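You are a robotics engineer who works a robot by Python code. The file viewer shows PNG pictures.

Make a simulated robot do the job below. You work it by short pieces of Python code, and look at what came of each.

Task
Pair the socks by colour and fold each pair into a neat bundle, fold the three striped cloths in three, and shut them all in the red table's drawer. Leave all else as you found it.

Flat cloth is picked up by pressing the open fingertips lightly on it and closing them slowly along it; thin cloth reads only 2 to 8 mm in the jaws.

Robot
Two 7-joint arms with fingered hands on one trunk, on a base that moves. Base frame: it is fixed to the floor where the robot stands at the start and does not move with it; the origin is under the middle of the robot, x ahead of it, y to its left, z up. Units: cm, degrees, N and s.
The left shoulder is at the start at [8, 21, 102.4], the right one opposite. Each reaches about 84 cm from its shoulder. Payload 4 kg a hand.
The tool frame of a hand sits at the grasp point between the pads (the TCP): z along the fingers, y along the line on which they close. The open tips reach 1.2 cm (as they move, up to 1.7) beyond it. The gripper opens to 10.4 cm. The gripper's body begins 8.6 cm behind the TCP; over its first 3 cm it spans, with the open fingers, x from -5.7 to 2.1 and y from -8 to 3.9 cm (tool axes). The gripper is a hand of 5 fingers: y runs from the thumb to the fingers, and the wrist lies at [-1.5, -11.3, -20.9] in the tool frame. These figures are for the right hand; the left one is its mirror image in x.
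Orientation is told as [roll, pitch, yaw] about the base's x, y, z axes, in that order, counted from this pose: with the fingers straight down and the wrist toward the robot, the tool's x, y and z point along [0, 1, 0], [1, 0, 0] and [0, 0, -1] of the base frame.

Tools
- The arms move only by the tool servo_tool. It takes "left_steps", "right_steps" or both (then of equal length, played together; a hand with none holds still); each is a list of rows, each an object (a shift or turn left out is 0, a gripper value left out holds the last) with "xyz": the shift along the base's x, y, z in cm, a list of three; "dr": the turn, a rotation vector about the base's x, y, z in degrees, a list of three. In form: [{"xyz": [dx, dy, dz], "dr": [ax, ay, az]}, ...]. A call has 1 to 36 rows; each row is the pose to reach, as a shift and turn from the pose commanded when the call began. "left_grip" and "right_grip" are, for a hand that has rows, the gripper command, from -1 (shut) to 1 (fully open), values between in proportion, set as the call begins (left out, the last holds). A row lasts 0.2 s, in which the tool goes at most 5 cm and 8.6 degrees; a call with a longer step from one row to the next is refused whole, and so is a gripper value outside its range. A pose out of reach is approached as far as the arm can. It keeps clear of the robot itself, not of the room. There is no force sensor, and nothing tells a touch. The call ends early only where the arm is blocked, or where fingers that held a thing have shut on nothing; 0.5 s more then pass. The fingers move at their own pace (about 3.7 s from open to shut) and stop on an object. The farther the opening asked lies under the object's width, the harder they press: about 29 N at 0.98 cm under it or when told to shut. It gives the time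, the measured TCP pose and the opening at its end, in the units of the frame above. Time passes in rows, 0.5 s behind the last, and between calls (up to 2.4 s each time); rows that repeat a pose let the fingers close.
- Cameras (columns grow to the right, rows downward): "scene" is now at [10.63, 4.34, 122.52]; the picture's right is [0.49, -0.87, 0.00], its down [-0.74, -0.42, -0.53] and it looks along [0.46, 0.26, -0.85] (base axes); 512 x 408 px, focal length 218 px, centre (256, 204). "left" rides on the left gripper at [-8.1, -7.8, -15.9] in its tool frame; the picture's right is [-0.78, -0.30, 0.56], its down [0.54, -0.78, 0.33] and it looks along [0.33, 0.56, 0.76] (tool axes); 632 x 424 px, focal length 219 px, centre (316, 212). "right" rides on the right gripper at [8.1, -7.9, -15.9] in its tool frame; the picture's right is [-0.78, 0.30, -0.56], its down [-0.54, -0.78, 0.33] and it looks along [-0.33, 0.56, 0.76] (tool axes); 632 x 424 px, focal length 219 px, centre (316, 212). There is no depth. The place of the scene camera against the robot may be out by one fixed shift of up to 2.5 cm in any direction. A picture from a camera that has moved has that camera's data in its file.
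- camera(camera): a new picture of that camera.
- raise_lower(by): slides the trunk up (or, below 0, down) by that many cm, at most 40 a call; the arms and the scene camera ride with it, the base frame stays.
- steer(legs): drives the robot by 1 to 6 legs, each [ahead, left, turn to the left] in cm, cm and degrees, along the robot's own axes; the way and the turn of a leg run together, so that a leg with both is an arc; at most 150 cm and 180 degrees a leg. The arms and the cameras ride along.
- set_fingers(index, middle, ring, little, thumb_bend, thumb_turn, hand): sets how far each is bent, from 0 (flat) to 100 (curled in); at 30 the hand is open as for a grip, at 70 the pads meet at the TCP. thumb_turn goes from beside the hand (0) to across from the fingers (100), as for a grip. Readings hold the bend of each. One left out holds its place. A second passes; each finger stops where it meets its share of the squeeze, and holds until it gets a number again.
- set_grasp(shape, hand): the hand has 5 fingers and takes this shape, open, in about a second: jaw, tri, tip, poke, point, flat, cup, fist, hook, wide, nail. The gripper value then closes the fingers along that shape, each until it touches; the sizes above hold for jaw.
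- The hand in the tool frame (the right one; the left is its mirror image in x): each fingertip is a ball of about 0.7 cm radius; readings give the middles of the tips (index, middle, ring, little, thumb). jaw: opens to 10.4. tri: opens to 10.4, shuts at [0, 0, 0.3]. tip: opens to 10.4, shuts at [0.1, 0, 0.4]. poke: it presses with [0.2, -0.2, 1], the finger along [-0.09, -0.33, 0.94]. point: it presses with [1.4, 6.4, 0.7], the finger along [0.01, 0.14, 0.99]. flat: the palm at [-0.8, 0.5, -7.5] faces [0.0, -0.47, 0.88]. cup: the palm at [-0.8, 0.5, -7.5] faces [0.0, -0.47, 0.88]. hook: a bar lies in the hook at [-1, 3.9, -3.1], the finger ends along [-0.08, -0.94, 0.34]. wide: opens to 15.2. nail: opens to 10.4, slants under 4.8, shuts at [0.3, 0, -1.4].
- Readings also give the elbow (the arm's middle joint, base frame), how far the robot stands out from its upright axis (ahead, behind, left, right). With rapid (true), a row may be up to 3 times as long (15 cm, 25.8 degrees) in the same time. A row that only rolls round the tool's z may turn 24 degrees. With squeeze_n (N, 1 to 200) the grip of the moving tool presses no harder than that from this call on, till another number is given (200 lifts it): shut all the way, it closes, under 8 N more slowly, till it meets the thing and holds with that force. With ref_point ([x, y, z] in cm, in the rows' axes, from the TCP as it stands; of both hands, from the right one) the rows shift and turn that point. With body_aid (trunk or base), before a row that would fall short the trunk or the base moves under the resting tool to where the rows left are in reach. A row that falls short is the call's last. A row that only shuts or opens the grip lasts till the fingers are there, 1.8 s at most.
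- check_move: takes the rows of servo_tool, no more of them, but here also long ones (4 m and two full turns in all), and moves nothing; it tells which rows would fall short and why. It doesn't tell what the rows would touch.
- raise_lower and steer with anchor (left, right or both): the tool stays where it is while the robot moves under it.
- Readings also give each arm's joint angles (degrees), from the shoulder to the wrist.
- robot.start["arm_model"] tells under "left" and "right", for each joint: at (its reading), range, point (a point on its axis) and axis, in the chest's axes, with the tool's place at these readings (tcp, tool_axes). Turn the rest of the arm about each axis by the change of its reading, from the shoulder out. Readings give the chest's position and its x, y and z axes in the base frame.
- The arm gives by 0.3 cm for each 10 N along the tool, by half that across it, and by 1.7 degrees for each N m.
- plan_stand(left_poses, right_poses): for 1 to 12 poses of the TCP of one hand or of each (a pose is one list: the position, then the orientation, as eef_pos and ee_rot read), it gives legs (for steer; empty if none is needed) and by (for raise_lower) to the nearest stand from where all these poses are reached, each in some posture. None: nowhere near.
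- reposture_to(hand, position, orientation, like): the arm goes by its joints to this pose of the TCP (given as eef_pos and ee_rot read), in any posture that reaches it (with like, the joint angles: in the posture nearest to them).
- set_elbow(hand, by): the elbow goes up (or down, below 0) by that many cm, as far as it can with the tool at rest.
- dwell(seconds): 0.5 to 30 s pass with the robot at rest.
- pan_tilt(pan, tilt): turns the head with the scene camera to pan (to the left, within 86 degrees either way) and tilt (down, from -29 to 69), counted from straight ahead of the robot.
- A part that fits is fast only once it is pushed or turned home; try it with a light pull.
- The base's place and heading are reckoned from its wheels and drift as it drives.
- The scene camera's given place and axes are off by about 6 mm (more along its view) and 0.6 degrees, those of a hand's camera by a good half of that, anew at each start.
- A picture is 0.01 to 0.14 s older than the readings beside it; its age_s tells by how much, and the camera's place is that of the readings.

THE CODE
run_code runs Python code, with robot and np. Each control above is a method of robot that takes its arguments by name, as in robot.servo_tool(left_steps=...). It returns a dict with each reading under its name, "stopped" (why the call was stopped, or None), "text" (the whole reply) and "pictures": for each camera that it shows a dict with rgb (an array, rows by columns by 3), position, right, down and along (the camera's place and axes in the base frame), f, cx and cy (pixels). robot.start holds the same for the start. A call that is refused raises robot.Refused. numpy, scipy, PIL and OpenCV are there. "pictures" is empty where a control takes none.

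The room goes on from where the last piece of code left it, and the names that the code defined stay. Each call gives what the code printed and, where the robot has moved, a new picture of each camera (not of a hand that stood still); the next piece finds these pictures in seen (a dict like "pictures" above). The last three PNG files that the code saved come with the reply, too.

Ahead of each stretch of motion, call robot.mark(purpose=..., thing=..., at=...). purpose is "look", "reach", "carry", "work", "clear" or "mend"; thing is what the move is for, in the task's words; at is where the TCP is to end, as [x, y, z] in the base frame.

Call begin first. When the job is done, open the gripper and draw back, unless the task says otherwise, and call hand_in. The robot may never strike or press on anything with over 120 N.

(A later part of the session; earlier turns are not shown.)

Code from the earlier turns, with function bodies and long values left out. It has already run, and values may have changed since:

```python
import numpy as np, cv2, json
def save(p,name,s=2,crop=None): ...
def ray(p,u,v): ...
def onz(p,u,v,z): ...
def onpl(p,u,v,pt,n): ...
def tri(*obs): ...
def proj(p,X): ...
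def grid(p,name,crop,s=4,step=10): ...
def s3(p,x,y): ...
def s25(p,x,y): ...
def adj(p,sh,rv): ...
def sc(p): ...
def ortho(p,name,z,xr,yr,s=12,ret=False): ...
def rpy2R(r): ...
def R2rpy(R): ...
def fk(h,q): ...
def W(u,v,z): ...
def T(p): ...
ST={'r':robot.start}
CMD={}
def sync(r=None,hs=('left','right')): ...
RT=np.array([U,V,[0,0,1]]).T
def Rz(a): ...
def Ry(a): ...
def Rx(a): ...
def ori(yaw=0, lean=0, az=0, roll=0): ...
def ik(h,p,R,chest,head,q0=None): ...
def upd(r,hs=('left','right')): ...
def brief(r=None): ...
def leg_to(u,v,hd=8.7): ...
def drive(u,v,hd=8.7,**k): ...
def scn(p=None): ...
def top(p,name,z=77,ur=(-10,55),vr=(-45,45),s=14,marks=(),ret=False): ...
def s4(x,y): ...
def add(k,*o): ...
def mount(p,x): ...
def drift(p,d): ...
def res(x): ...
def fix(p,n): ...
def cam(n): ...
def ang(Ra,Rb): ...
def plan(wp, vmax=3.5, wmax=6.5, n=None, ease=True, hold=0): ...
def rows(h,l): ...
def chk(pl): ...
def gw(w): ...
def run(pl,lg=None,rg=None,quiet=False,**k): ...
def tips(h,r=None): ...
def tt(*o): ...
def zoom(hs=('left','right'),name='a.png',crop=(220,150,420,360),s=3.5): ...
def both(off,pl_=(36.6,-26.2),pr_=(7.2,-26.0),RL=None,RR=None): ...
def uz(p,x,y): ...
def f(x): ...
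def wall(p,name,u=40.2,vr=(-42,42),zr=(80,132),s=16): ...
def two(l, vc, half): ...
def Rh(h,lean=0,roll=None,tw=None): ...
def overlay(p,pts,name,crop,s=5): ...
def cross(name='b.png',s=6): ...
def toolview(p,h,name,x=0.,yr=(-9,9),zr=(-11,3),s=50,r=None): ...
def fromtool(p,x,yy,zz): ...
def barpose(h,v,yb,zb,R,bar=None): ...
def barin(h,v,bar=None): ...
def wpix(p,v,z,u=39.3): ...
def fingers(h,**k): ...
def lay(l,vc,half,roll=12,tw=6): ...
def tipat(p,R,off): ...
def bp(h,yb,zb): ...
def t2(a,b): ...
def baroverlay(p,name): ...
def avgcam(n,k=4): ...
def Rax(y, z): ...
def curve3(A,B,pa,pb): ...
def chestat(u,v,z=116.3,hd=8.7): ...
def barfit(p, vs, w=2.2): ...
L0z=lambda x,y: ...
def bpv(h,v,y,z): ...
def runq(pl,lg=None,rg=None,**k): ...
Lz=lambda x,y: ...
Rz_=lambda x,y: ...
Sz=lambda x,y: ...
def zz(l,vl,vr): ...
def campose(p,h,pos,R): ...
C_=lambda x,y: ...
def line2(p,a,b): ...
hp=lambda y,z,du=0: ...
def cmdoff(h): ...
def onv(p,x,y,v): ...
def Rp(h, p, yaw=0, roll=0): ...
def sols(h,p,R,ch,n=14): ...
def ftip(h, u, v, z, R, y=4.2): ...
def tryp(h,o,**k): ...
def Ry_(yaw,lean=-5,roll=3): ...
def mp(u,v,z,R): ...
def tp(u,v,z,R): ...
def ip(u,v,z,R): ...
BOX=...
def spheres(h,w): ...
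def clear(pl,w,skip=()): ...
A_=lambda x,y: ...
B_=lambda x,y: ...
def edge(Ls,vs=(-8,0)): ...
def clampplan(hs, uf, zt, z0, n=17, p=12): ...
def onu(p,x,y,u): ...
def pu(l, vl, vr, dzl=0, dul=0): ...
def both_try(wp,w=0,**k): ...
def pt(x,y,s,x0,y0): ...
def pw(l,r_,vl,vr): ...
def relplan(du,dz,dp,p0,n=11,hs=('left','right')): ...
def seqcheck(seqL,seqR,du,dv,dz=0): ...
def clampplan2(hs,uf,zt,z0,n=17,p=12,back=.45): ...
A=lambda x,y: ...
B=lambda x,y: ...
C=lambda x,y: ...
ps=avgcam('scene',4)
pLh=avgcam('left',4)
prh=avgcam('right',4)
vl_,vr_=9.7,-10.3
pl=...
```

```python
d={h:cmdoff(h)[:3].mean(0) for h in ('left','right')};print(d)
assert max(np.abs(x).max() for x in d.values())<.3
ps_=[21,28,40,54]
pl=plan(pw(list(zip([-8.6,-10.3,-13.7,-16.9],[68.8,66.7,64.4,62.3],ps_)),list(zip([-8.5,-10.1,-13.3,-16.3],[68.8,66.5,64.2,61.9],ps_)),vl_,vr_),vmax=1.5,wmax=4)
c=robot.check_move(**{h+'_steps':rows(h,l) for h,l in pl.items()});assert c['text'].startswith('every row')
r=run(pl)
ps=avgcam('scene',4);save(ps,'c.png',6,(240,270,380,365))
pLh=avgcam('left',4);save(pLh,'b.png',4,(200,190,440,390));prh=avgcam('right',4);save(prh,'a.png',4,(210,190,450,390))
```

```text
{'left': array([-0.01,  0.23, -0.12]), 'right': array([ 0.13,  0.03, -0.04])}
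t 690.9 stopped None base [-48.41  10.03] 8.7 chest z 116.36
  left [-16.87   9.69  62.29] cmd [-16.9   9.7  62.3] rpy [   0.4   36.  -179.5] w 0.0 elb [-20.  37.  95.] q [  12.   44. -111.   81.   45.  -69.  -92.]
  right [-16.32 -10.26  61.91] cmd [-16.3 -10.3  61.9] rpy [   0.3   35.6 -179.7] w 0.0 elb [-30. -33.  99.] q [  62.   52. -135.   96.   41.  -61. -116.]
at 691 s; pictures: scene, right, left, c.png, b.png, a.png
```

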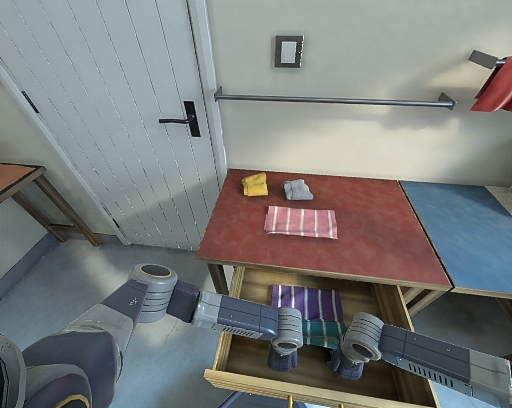

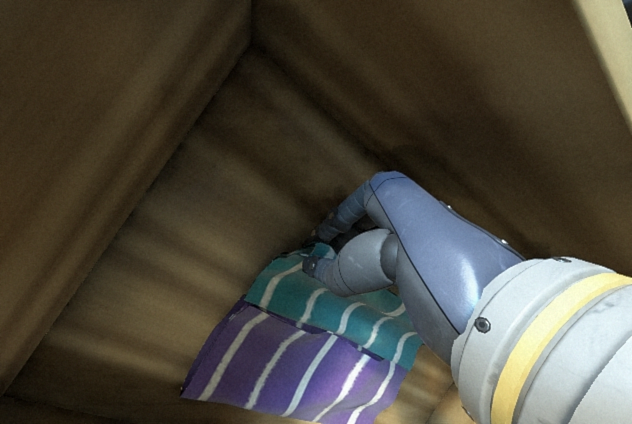

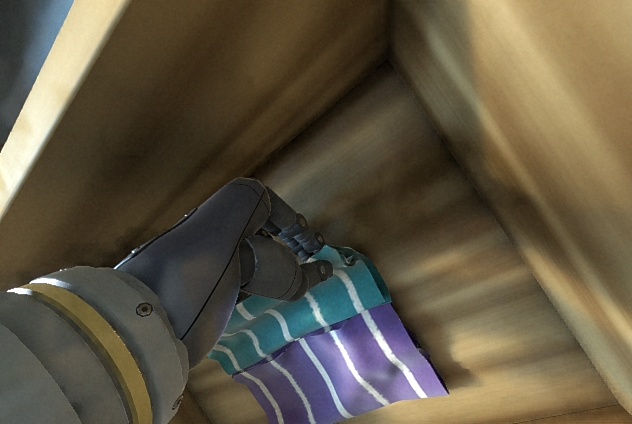

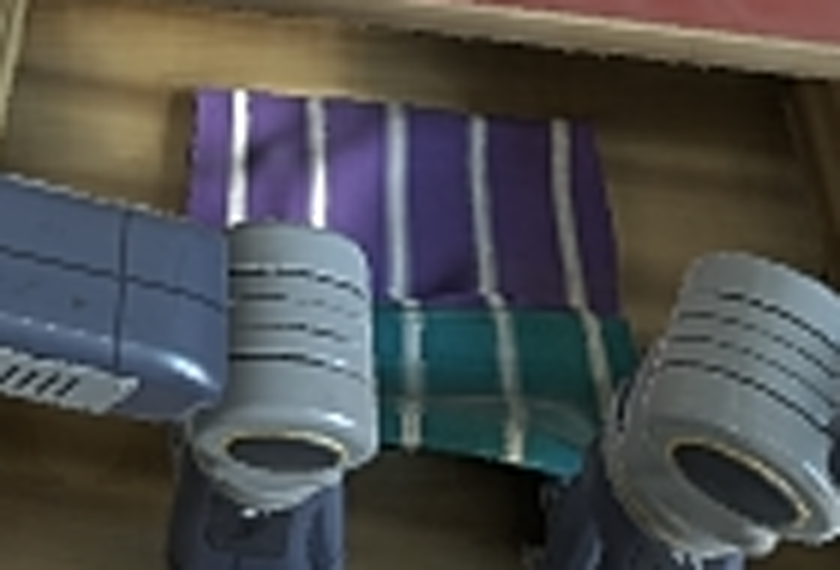

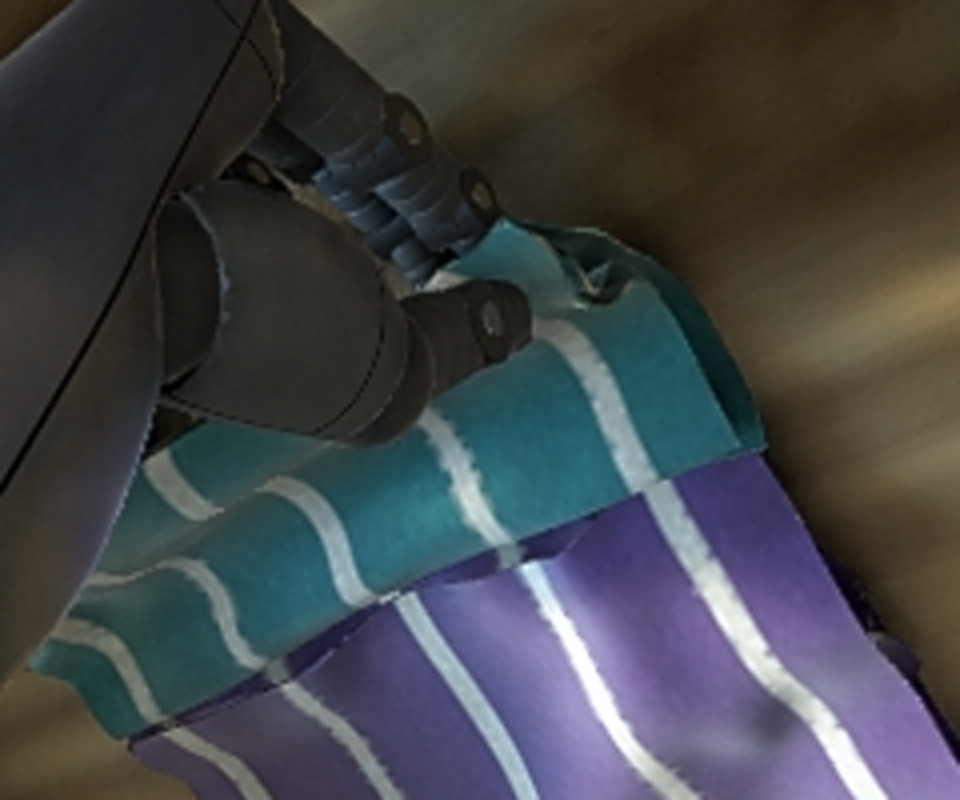

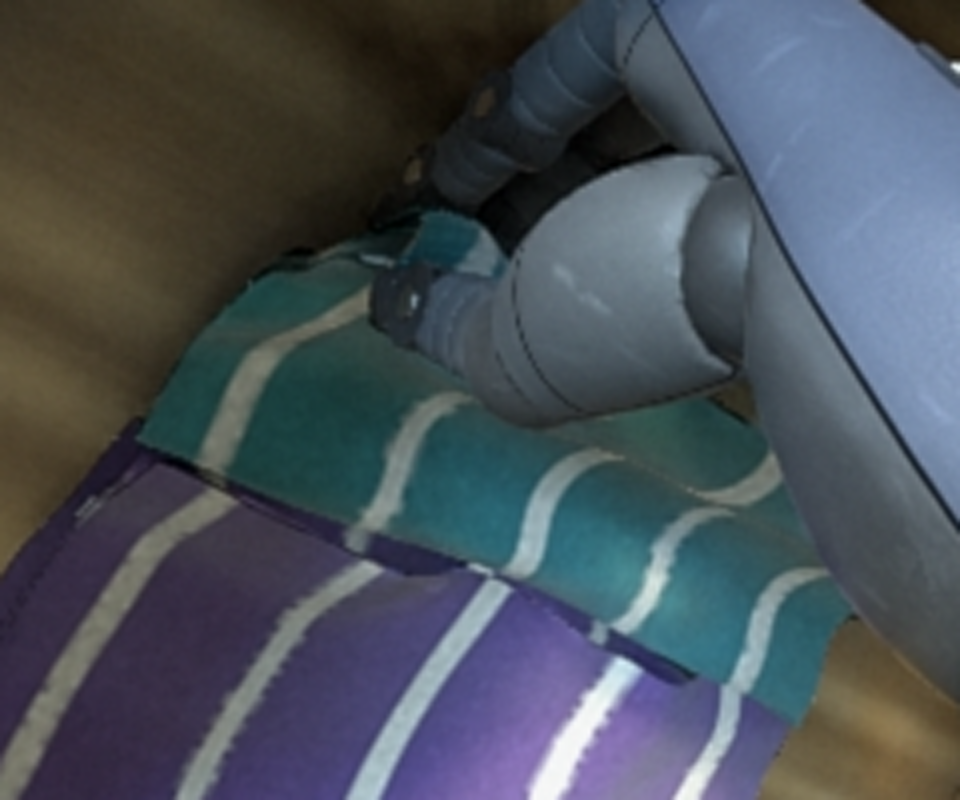

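```python
print([T(onz(prh,x,y,58.2)).round(1) for x,y in [(252,45),(370,165),(10,385)]],[T(onz(pLh,x,y,58.6)).round(1) for x,y in [(390,62),(255,172),(625,412)]])
print('panel top',[T(onz(prh,x,y,75)).round(1) for x,y in [(573,0),(631,112)]],[T(onz(pLh,x,y,75.3)).round(1) for x,y in [(122,0),(0,217)]])
BOX['panel']=([-30.4,-26.9,56.8],[-27.8,26.2,75])
pl=both_try(pw([(-18.5,61.5,64)],[(-17.6,61.1,64)],vl_,vr_),0,vmax=1,wmax=4)
sv=dict(CMD)
for h in pl: CMD[h]=pl[h][-1]
pl2=relplan({'left':-2.4,'right':-3.2},.2,14,64);clear(pl2,3.4)
CMD.update(sv)
c=robot.check_move(**{h+'_steps':rows(h,pl[h]+pl2[h]) for h in pl});print(c['text'][:300])
```

```text
[array([-27.9, -24.3,  58.2]), array([-26.8,  -9.4,  58.2]), array([  6.3, -24.8,  58.2])] [array([-26.7,  23.5,  58.6]), array([-27. ,   7.3,  58.6]), array([ 8.7, 23.4, 58.6])]
panel top [array([-27.3, -14.8,  75. ]), array([-27.5, -10.5,  75. ])] [array([-26.7,  15.4,  75.3]), array([-26.6,   5.2,  75.3])]
5 ['every row is in reach']
{('left', 'panel'): (1.9, 'row', 0, 'sph', 24), ('left', 'floor'): (1.9, 'row', 4, 'sph', 0), ('right', 'panel'): (2.6, 'row', 0, 'sph', 24), ('right', 'floor'): (1.5, 'row', 4, 'sph', 0), 'hands': 5.8}
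{('left', 'panel'): (1.1, 'row', 10, 'sph', 17), ('left', 'floor'): (1.1, 'row', 0, 'sph', 0), ('right', 'panel'): (1.2, 'row', 10, 'sph', 17), ('right', 'floor'): (0.7, 'row', 0, 'sph', 0), 'hands': 5.8}
every row is in reach
left fingertips at the last pose, as now bent (base frame): [[22.8, 32.5, 61.2], [23.1, 30.8, 61.1], [23.5, 29.0, 61.6], [19.8, 27.0, 62.0], [24.3, 32.1, 61.6]]
right fingertips at the last pose, as now bent (base frame): [[26.0, 11.3, 60.7], [25.9, 13.2, 60.6], [25.8, 14.7, 61
at 691 s; pictures: scene
```

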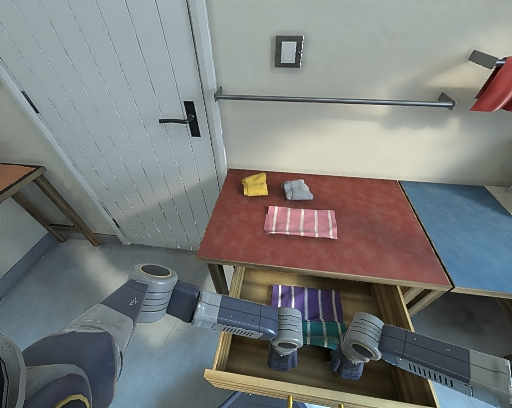

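```python
BOX['panel']=([-30.4,-26.9,56.8],[-26.8,26.2,75])
pl=plan(pw([(-18.3,61.5,64)],[(-17.6,61.1,64)],vl_,vr_),vmax=1,wmax=4);clear(pl,0)
sv=dict(CMD)
for h in pl: CMD[h]=pl[h][-1]
pl2=relplan({'left':-2.0,'right':-2.9},.2,17,64);clear(pl2,3.2)
CMD.update(sv)
c=robot.check_move(**{h+'_steps':rows(h,pl[h]+pl2[h]) for h in pl});print(c['text'][:100]);assert c['text'].startswith('every row')
r=run(pl,quiet=True)
robot.mark(purpose="clear",thing="folded teal cloth",at=list(pl2['right'][-1][0]))
r=run(pl2,gw(3.2),gw(3.2))
ps=avgcam('scene',4);save(ps,'c.png',6,(240,270,380,365))
pLh=avgcam('left',4);save(pLh,'b.png',4,(200,190,440,390));prh=avgcam('right',4);save(prh,'a.png',4,(210,190,450,390))
```

```text
{('left', 'panel'): (1.0, 'row', 0, 'sph', 24), ('left', 'floor'): (1.9, 'row', 4, 'sph', 0), ('right', 'panel'): (1.6, 'row', 0, 'sph', 24), ('right', 'floor'): (1.5, 'row', 4, 'sph', 0), 'hands': 5.8}
{('left', 'panel'): (0.9, 'row', 9, 'sph', 17), ('left', 'floor'): (1.2, 'row', 1, 'sph', 0), ('right', 'panel'): (0.7, 'row', 10, 'sph', 17), ('right', 'floor'): (0.8, 'row', 1, 'sph', 0), 'hands': 5.8}
every row is in reach
left fingertips at the last pose, as now bent (base frame): [[23.4, 32.6, 61.2
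t 696.3 stopped None base [-48.41  10.03] 8.7 chest z 116.36
  left [-20.37   9.94  61.67] cmd [-20.3   9.7  61.7] rpy [  -0.1    8.9 -179.9] w 3.37 elb [-20.  36.  94.] q [   8.   43.  -98.   66.   74.  -78. -117.]
  right [-20.36 -10.25  61.29] cmd [-20.5 -10.3  61.3] rpy [   0.2    8.8 -179.7] w 3.3 elb [-27. -31.  98.] q [  51.   51. -124.   81.   72.  -77. -135.]
at 696 s; pictures: scene, right, left, c.png, b.png, a.png
```

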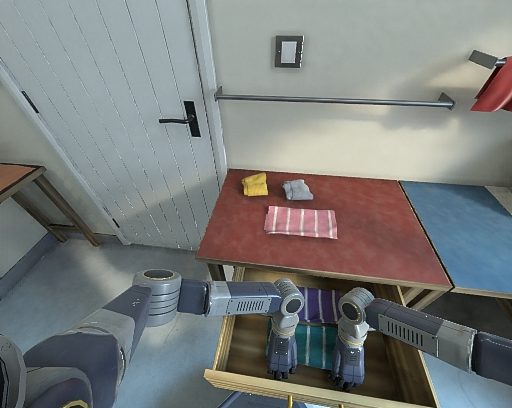

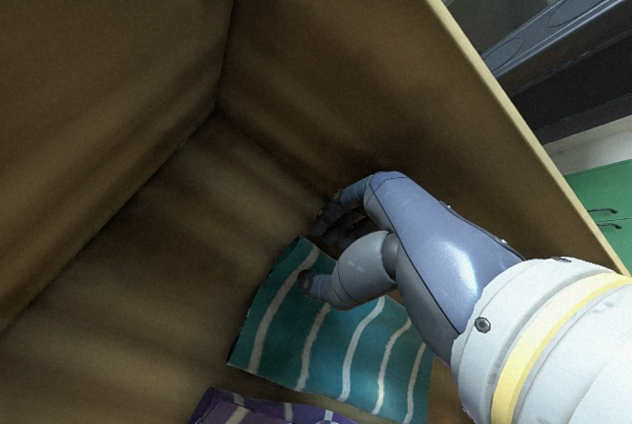

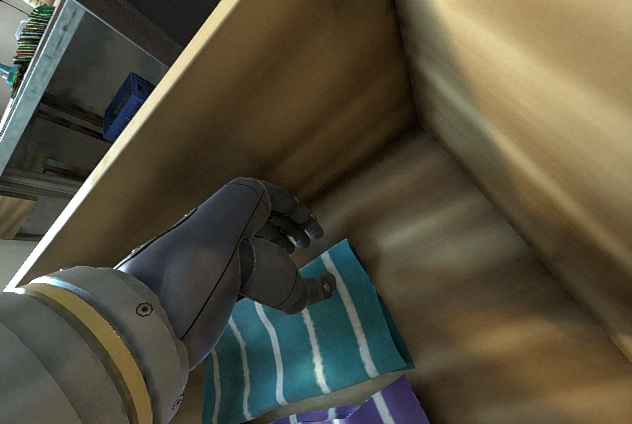

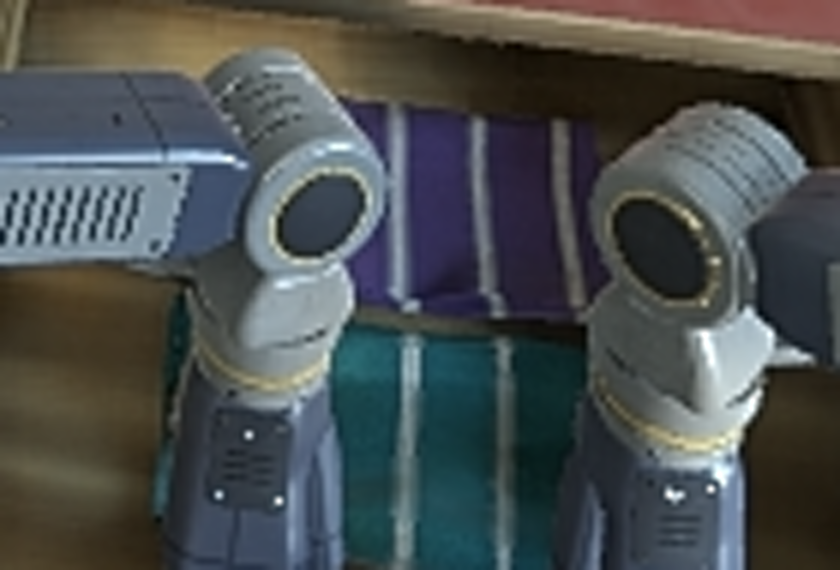

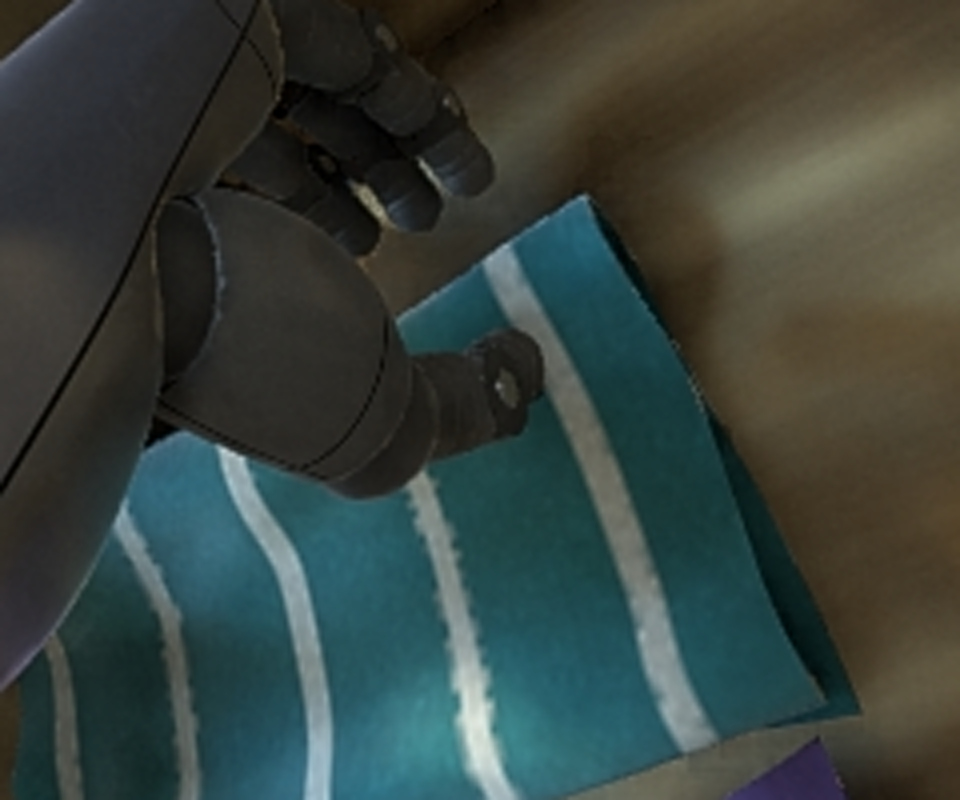

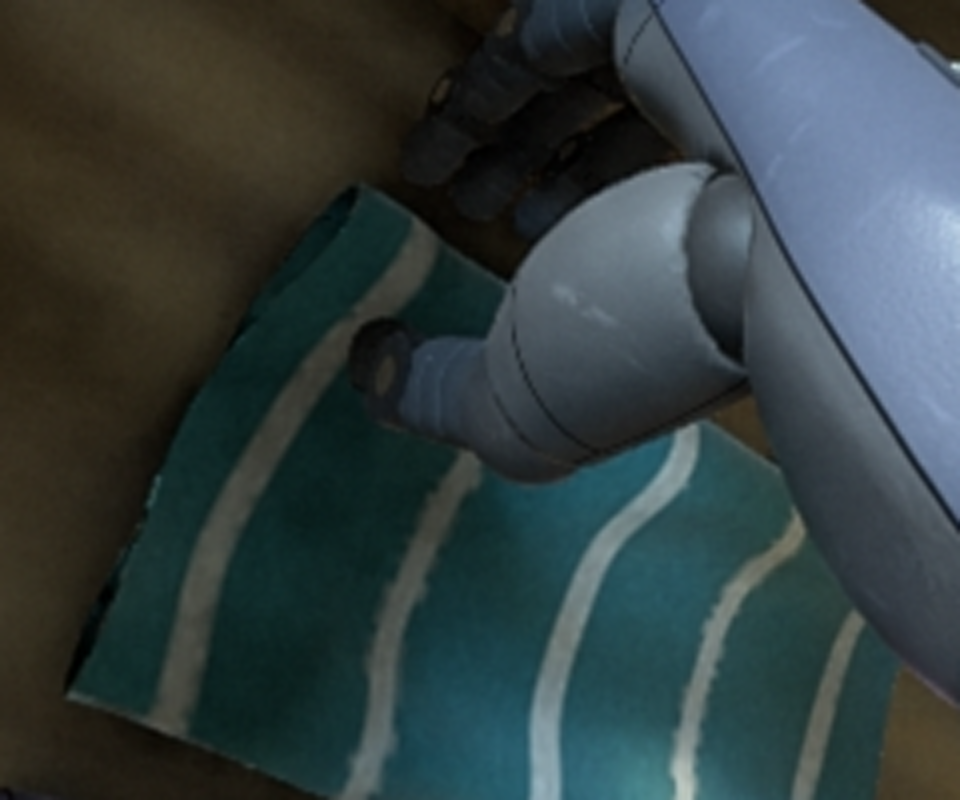

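```python
ps=avgcam('scene',8);top(ps,'a.png',79,(5,48),(-14,36),20);save(ps,'b.png',9,(235,165,345,245))
top(prh,'c.png',59,(-28,0),(-20,16),20)
```

```text
at 696 s; pictures: a.png, b.png, c.png
```

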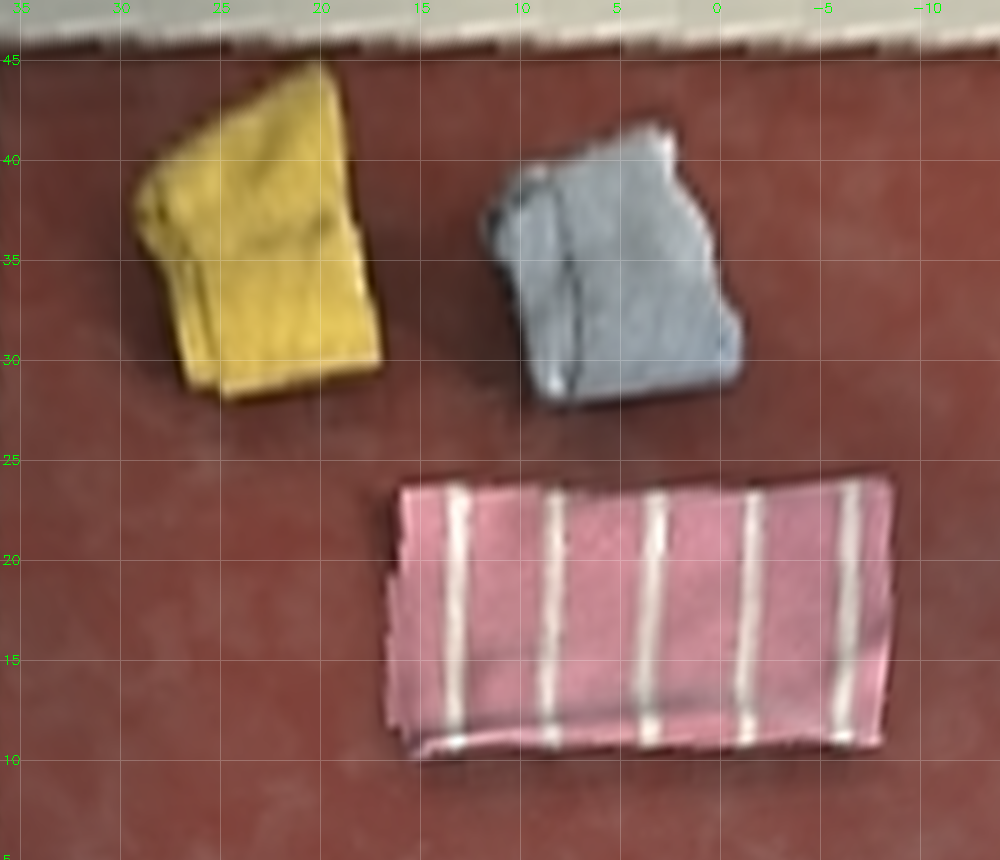

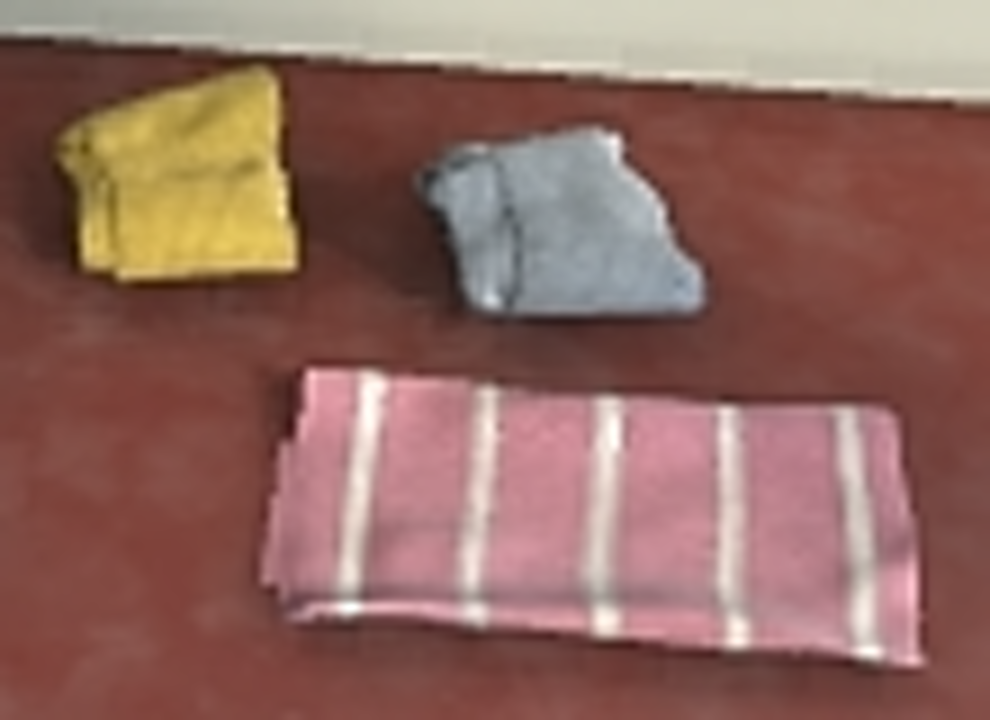

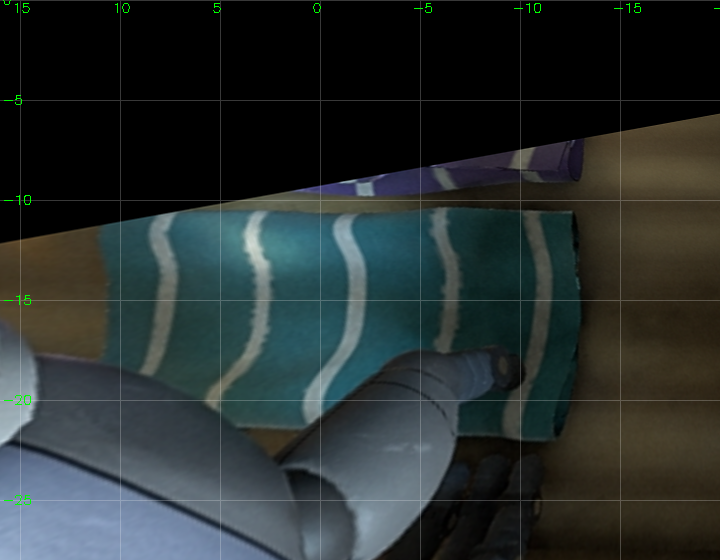

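```python
r=ST['r'];print(r['left_fingertips'],r['right_fingertips'],r['left_bend'],r['right_bend'])
def lev(h,ft=None):
    ft=np.array(ft if ft is not None else ST['r'][h+'_fingertips'])
    best=None
    for le in np.arange(-10,10,.25):
        for ro in np.arange(-6,6,.5):
            z=(Rh(h,le,ro,0)@ft.T)[2][[0,1,4]];e=np.ptp(z)+abs(ro)*.003
            if best is None or e<best[0]: best=(e,le,ro,z.round(2),(Rh(h,le,ro,0)@ft.T)[2].round(2))
    return best
for h in ('left','right'): print(h,lev(h))
for pm in (84,70,60):
    wp={h:[((-19,v0,70),Rp(h,82,-8)),((-14,v0+s*2,82),Rp(h,pm,-45)),((-2,v0+s*5+2,88),Rp(h,(pm+90)/2,-105)),((11,v1,86),Rp(h,88,-160)),((16.3,v1,83),Rh(h,0,0,0))] for h,v0,v1,s in (('left',9.8,13,1),('right',-10.3,-5.5,-1))}
    pl=both_try(wp,3.4,vmax=3.6,wmax=7.8)
```

```text
[[-0.48, 2.36, 0.46], [1.1, 2.31, 0.46], [2.82, 2.38, 0.03], [4.37, 2.49, -1.31], [-0.02, -2.32, 0.26]] [[0.62, 2.28, 0.46], [-1.14, 2.34, 0.45], [-2.78, 2.29, -0.02], [-4.32, 2.59, -1.2], [0.02, -2.54, 0.29]] [58.0, 58.0, 58.0, 58.0, 57.0, 100.0] [58.0, 57.0, 58.0, 58.0, 57.0, 100.0]
left (np.float64(0.004329088553400917), np.float64(2.5), np.float64(0.0), array([-0.36, -0.36, -0.36]), array([-0.36, -0.36,  0.07,  1.42, -0.36]))
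right (np.float64(0.00505833436591324), np.float64(2.0), np.float64(0.5), array([-0.37, -0.38, -0.38]), array([-0.37, -0.38,  0.08,  1.25, -0.38]))
27 ['right hand would fall short: row 27 (row 27: joint 4 at its end (1 is at the shoulder); short by 0.8 cm and 253.0 degrees; another posture of the arm reaches the last pose; with body_aid the robot looks for a place from which the rows are in reach)']
{('left', 'panel'): (1.1, 'row', 0, 'sph', 17), ('right', 'panel'): (0.9, 'row', 0, 'sph', 17), ('right', 'floor'): (2.9, 'row', 0, 'sph', 0), 'hands': -3.7}
27 ['right hand would fall short: row 27 (row 27: joint 4 at its end (1 is at the shoulder); short by 0.8 cm and 253.0 degrees; another posture of the arm reaches the last pose; with body_aid the robot looks for a place from which the rows are in reach)']
{('left', 'panel'): (1.1, 'row', 0, 'sph', 17), ('right', 'panel'): (0.9, 'row', 0, 'sph', 17), ('right', 'floor'): (2.9, 'row', 0, 'sph', 0), 'hands': -3.7}
28 ['right hand would fall short: row 28 (row 28: joint 4 at its end (1 is at the shoulder); short by 0.8 cm and 253.0 degrees; another posture of the arm reaches the last pose; with body_aid the robot looks for a place from which the rows are in reach)']
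{('left', 'panel'): (1.1, 'row', 0, 'sph', 17), ('right', 'panel'): (0.9, 'row', 0, 'sph', 17), ('right', 'floor'): (2.9, 'row', 0, 'sph', 0), 'hands': -3.7}
at 696 s; pictures: scene
```

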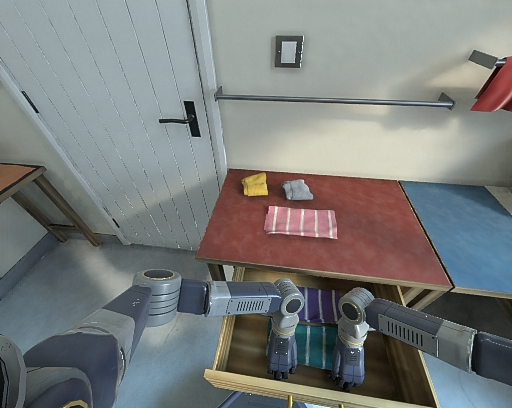

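```python
def Rt(h,tw,lean=2.2,roll=.3):
    s=1 if h=='right' else -1
    return RT@Rz(s*tw)@RT.T@Rh(h,lean,roll,0)
RP={h:Rt(h,18) for h in ('left','right')}
wp={h:[((-19,v0,70),Rp(h,82,-8)),((-14,v0+s*2,82),Rp(h,84,-42)),((-2,v0+s*4+2,88),Rp(h,87,-95)),((11,v1+s*.5,86),Rp(h,89,-146)),((16.3,v1,82.5),RP[h])] for h,v0,v1,s in (('left',9.8,13,1),('right',-10.3,-5.5,-1))}
pl=both_try(wp,3.4,vmax=3.6,wmax=7.8)
sv=dict(CMD)
for h in pl: CMD[h]=pl[h][-1]
pl2=plan({h:[((16.3,v,79.1),None),((-1.4,v-4.3,79.1),None)] for h,v in (('left',13),('right',-5.5))},n=8,ease=False)
CMD.update(sv)
c=robot.check_move(**{h+'_steps':rows(h,pl[h]+pl2[h]) for h in pl});print(c['text'][:300])
```

```text
25 ['every row is in reach']
{('left', 'panel'): (1.1, 'row', 0, 'sph', 17), ('right', 'panel'): (0.9, 'row', 0, 'sph', 17), ('right', 'floor'): (2.8, 'row', 0, 'sph', 0), 'hands': 2.5}
every row is in reach
left fingertips at the last pose, as now bent (base frame): [[44.6, 32.8, 78.7], [44.9, 34.5, 78.7], [45.2, 36.2, 79.1], [45.5, 37.6, 80.4], [40.1, 34.1, 78.6]]
right fingertips at the last pose, as now bent (base frame): [[47.2, 16.9, 78.8], [48.0, 15.4, 78.8], [48.7, 13.9, 79
at 696 s; pictures: scene
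```

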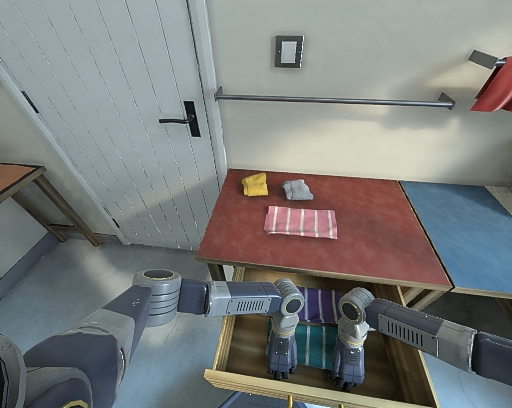

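```python
robot.mark(purpose="reach",thing="folded pink cloth",at=list(W(16.3,-5.5,79)))
r=run(pl)
pLh=avgcam('left',4);prh=avgcam('right',4);top(pLh,'a.png',79,(5,48),(-14,36),18);top(prh,'b.png',79,(5,48),(-14,36),18)
```

```text
t 701.8 stopped None base [-48.41  10.03] 8.7 chest z 116.39
  left [16.29 13.22 82.44] cmd [16.3 13.  82.5] rpy [ -0.3  -2.3 -17.9] w 3.37 elb [-17.  39. 100.] q [ 15.  58. -67.  64.  35. -58.  28.]
  right [16.4  -5.45 82.4 ] cmd [16.3 -5.5 82.5] rpy [ 0.4 -2.4 18.3] w 3.3 elb [-19. -29. 105.] q [ 36.  68. -87.  69.  56. -47.  21.]
at 702 s; pictures: scene, right, left, a.png, b.png
```

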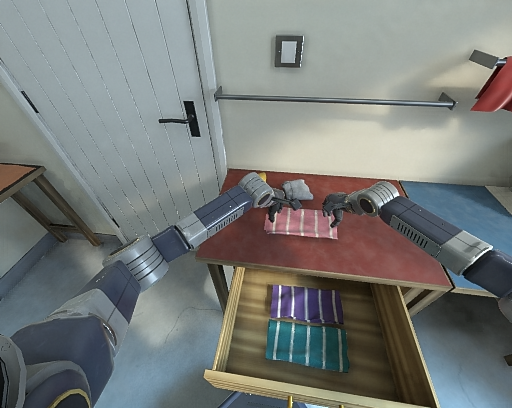

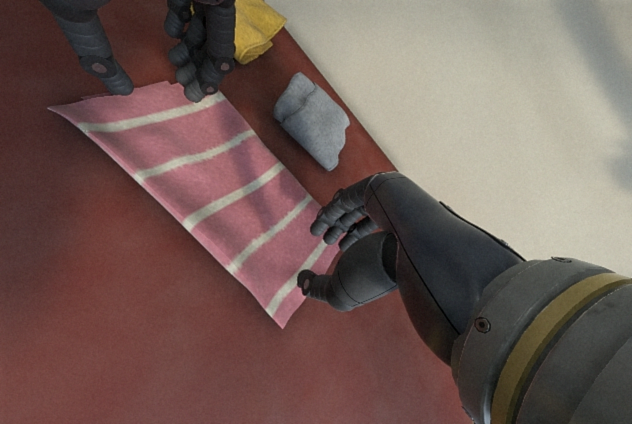

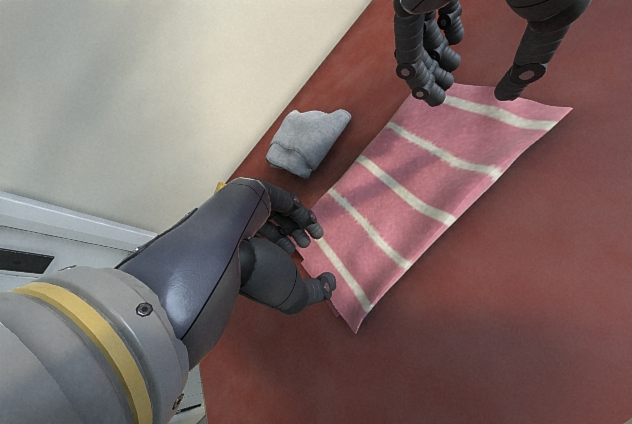

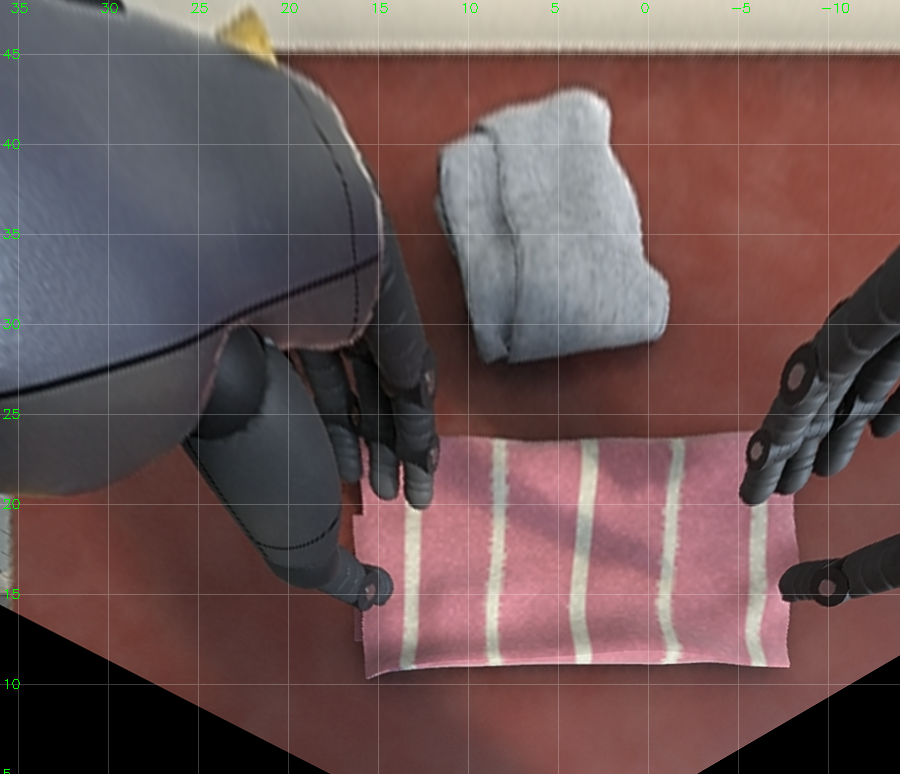

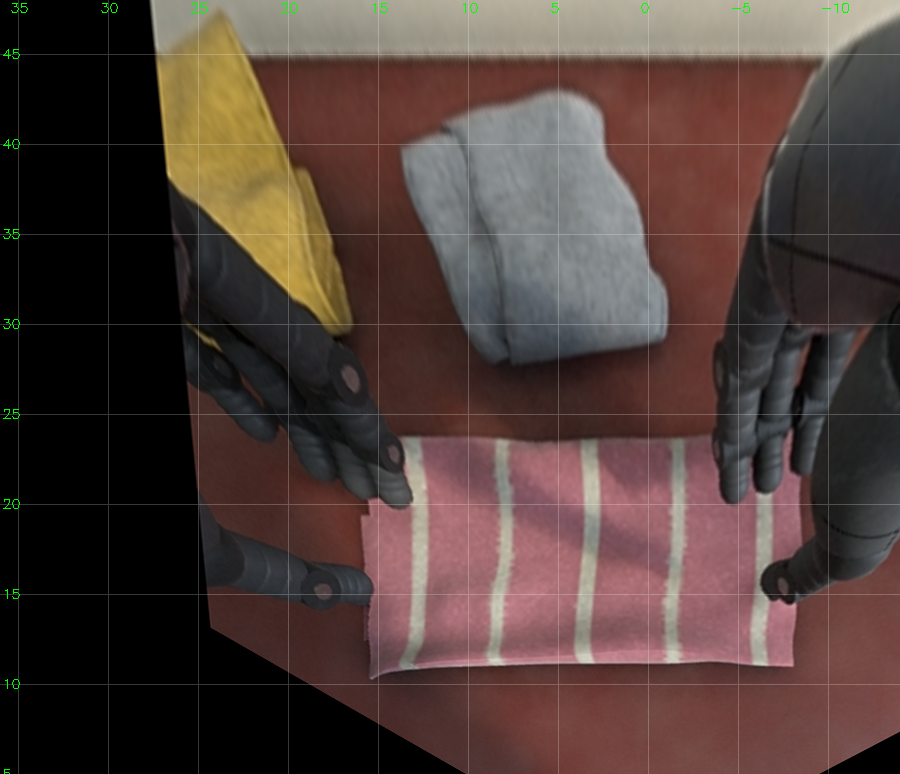

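```python
pl=plan({'left':[((16.1,12.9,79.0),None)],'right':[((16.1,-5.3,79.0),None)]},vmax=1.2)
r=runq(pl)
print(tips('left').round(2),tips('right').round(2),r['left_bend'],r['right_bend'])
pLh=avgcam('left',3);prh=avgcam('right',3);save(pLh,'a.png',3,(270,60,600,350));save(prh,'b.png',3,(30,60,360,350))
```

```text
t 703.3 stopped None base [-48.42  10.03] 8.7 chest z 116.42
  left [16.04 13.05 79.48] cmd [16.1 12.9 79. ] rpy [ -0.3  -2.3 -18. ] w 3.43 elb [-17.  39.  99.] q [ 14.  55. -67.  61.  33. -54.  27.]
  right [16.23 -5.27 79.49] cmd [16.1 -5.3 79. ] rpy [ 0.3 -2.5 18.4] w 3.37 elb [-19. -28. 104.] q [ 34.  65. -88.  65.  54. -44.  20.]
[[18.12 11.7  79.24]
 [18.59 13.38 79.11]
 [18.99 15.03 79.57]
 [19.55 16.46 80.81]
 [13.88 13.82 79.23]] [[18.21 -3.95 79.13]
 [18.83 -5.6  79.14]
 [19.28 -7.18 79.6 ]
 [20.   -8.57 80.78]
 [14.02 -6.11 79.09]] [58.0, 58.0, 59.0, 59.0, 57.0, 100.0] [58.0, 57.0, 58.0, 58.0, 57.0, 100.0]
at 703 s; pictures: scene, right, left, a.png, b.png
```

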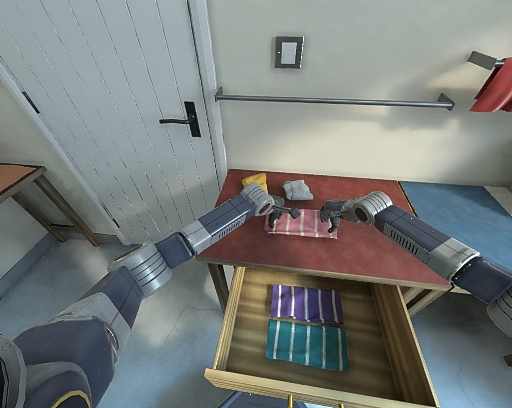

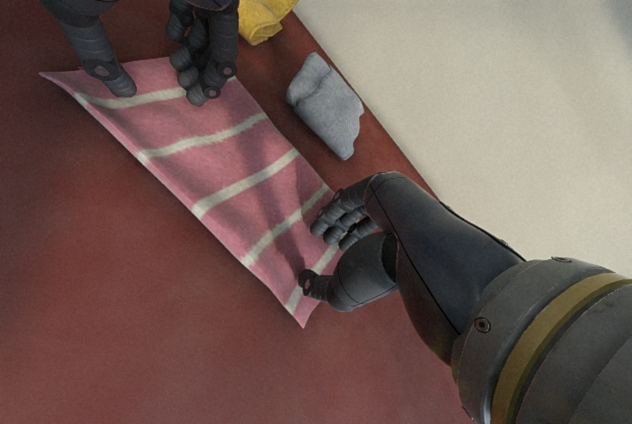

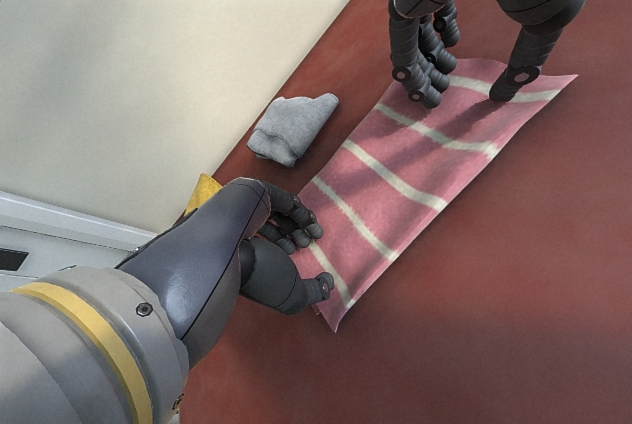

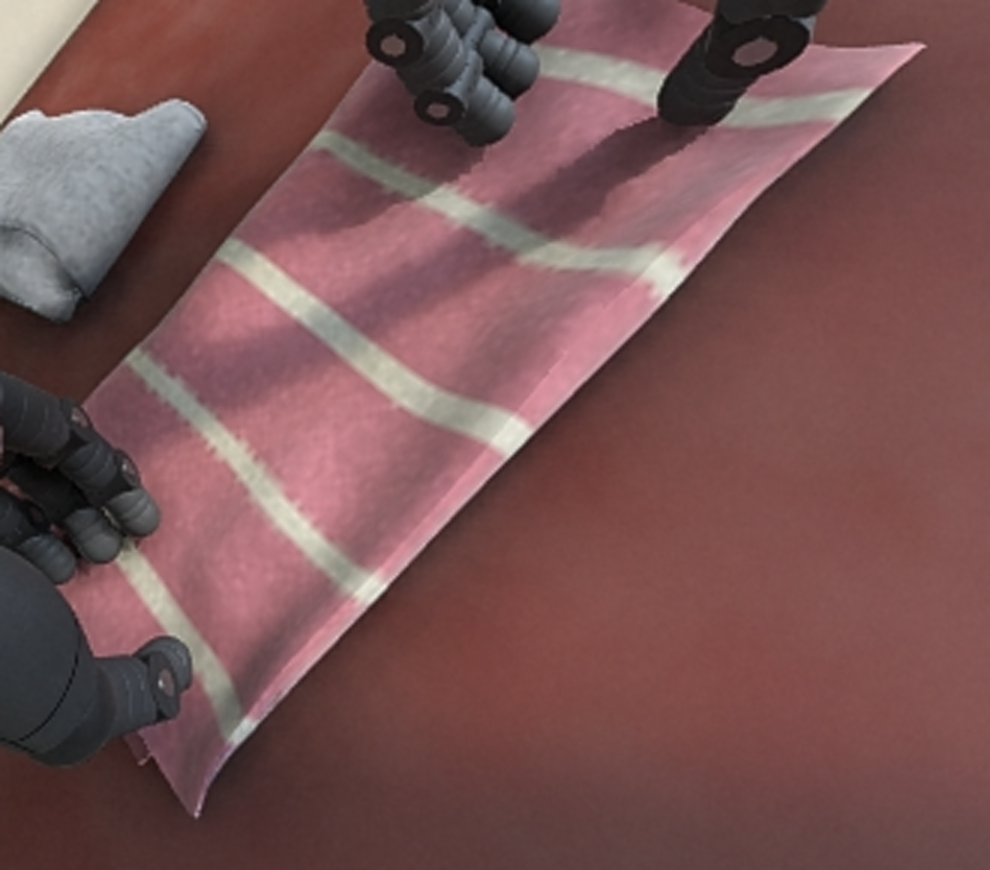

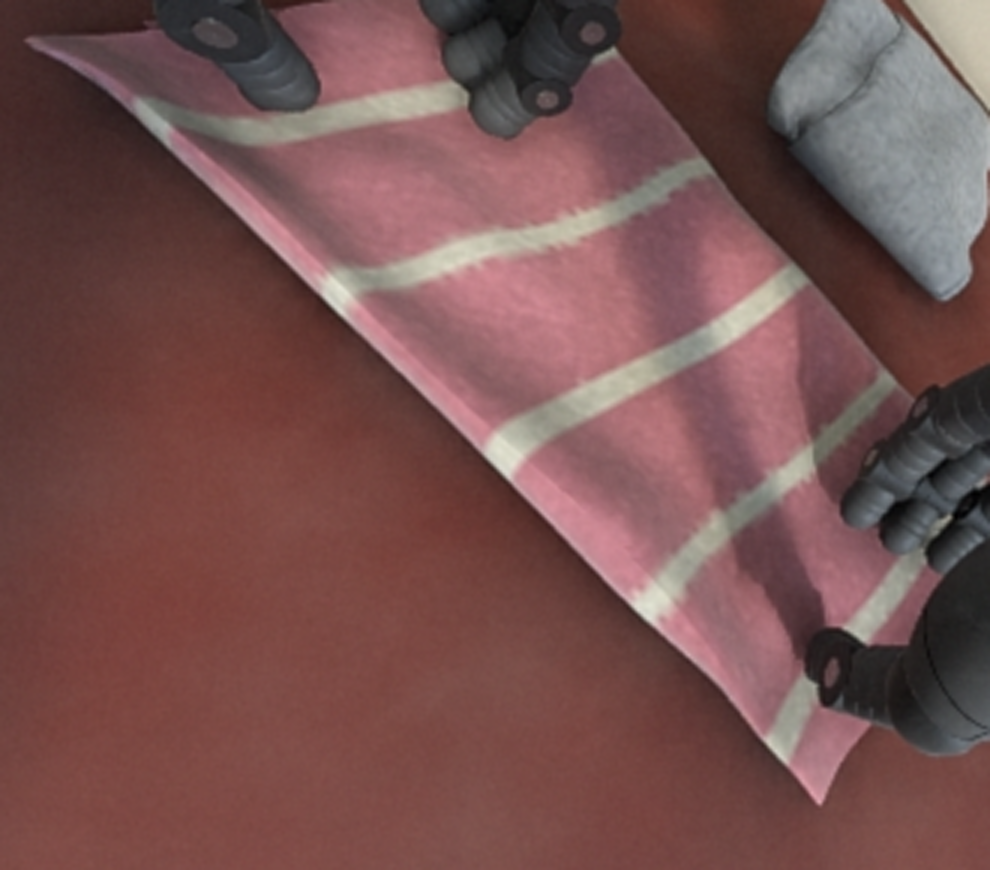

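```python
robot.mark(purpose="carry",thing="folded pink cloth",at=list(W(-1.8,-9.6,79.15)))
pl=plan({'left':[((14.5,12.5,79.15),None),((-1.7,8.6,79.15),None)],'right':[((14.5,-5.7,79.12),None),((-1.8,-9.6,79.12),None)]},vmax=1.6)
c=robot.check_move(**{h+'_steps':rows(h,l) for h,l in pl.items()});assert c['text'].startswith('every row')
r=runq(pl)
print(tips('left').round(2),tips('right').round(2))
pLh=avgcam('left',3);prh=avgcam('right',3);ps=avgcam('scene',4);top(pLh,'a.png',78.8,(-12,14),(-18,18),24);top(prh,'b.png',78.8,(-12,14),(-18,18),24)
```

```text
t 706.6 stopped None base [-48.42  10.03] 8.7 chest z 116.35
  left [-1.62  8.79 79.35] cmd [-1.7   8.6  79.15] rpy [ -0.3  -2.7 -17.9] w 2.84 elb [-26.  40.  92.] q [ 26.  36. -81.  98.   9. -73.  45.]
  right [-1.66 -9.5  79.28] cmd [-1.8  -9.6  79.12] rpy [ 0.3 -2.7 18.4] w 3.23 elb [-34. -36. 101.] q [  72.   57. -107.  107.   35.  -50.   31.]
[[ 0.37  7.51 79.04]
 [ 0.81  9.19 79.  ]
 [ 1.48 10.75 79.44]
 [ 1.92 12.2  80.87]
 [-3.85  9.38 78.9 ]] [[  0.25  -8.17  78.93]
 [  0.81  -9.84  79.09]
 [  1.17 -11.4   79.31]
 [  1.84 -12.94  80.57]
 [ -3.68 -10.16  78.9 ]]
at 707 s; pictures: scene, right, left, a.png, b.png
```

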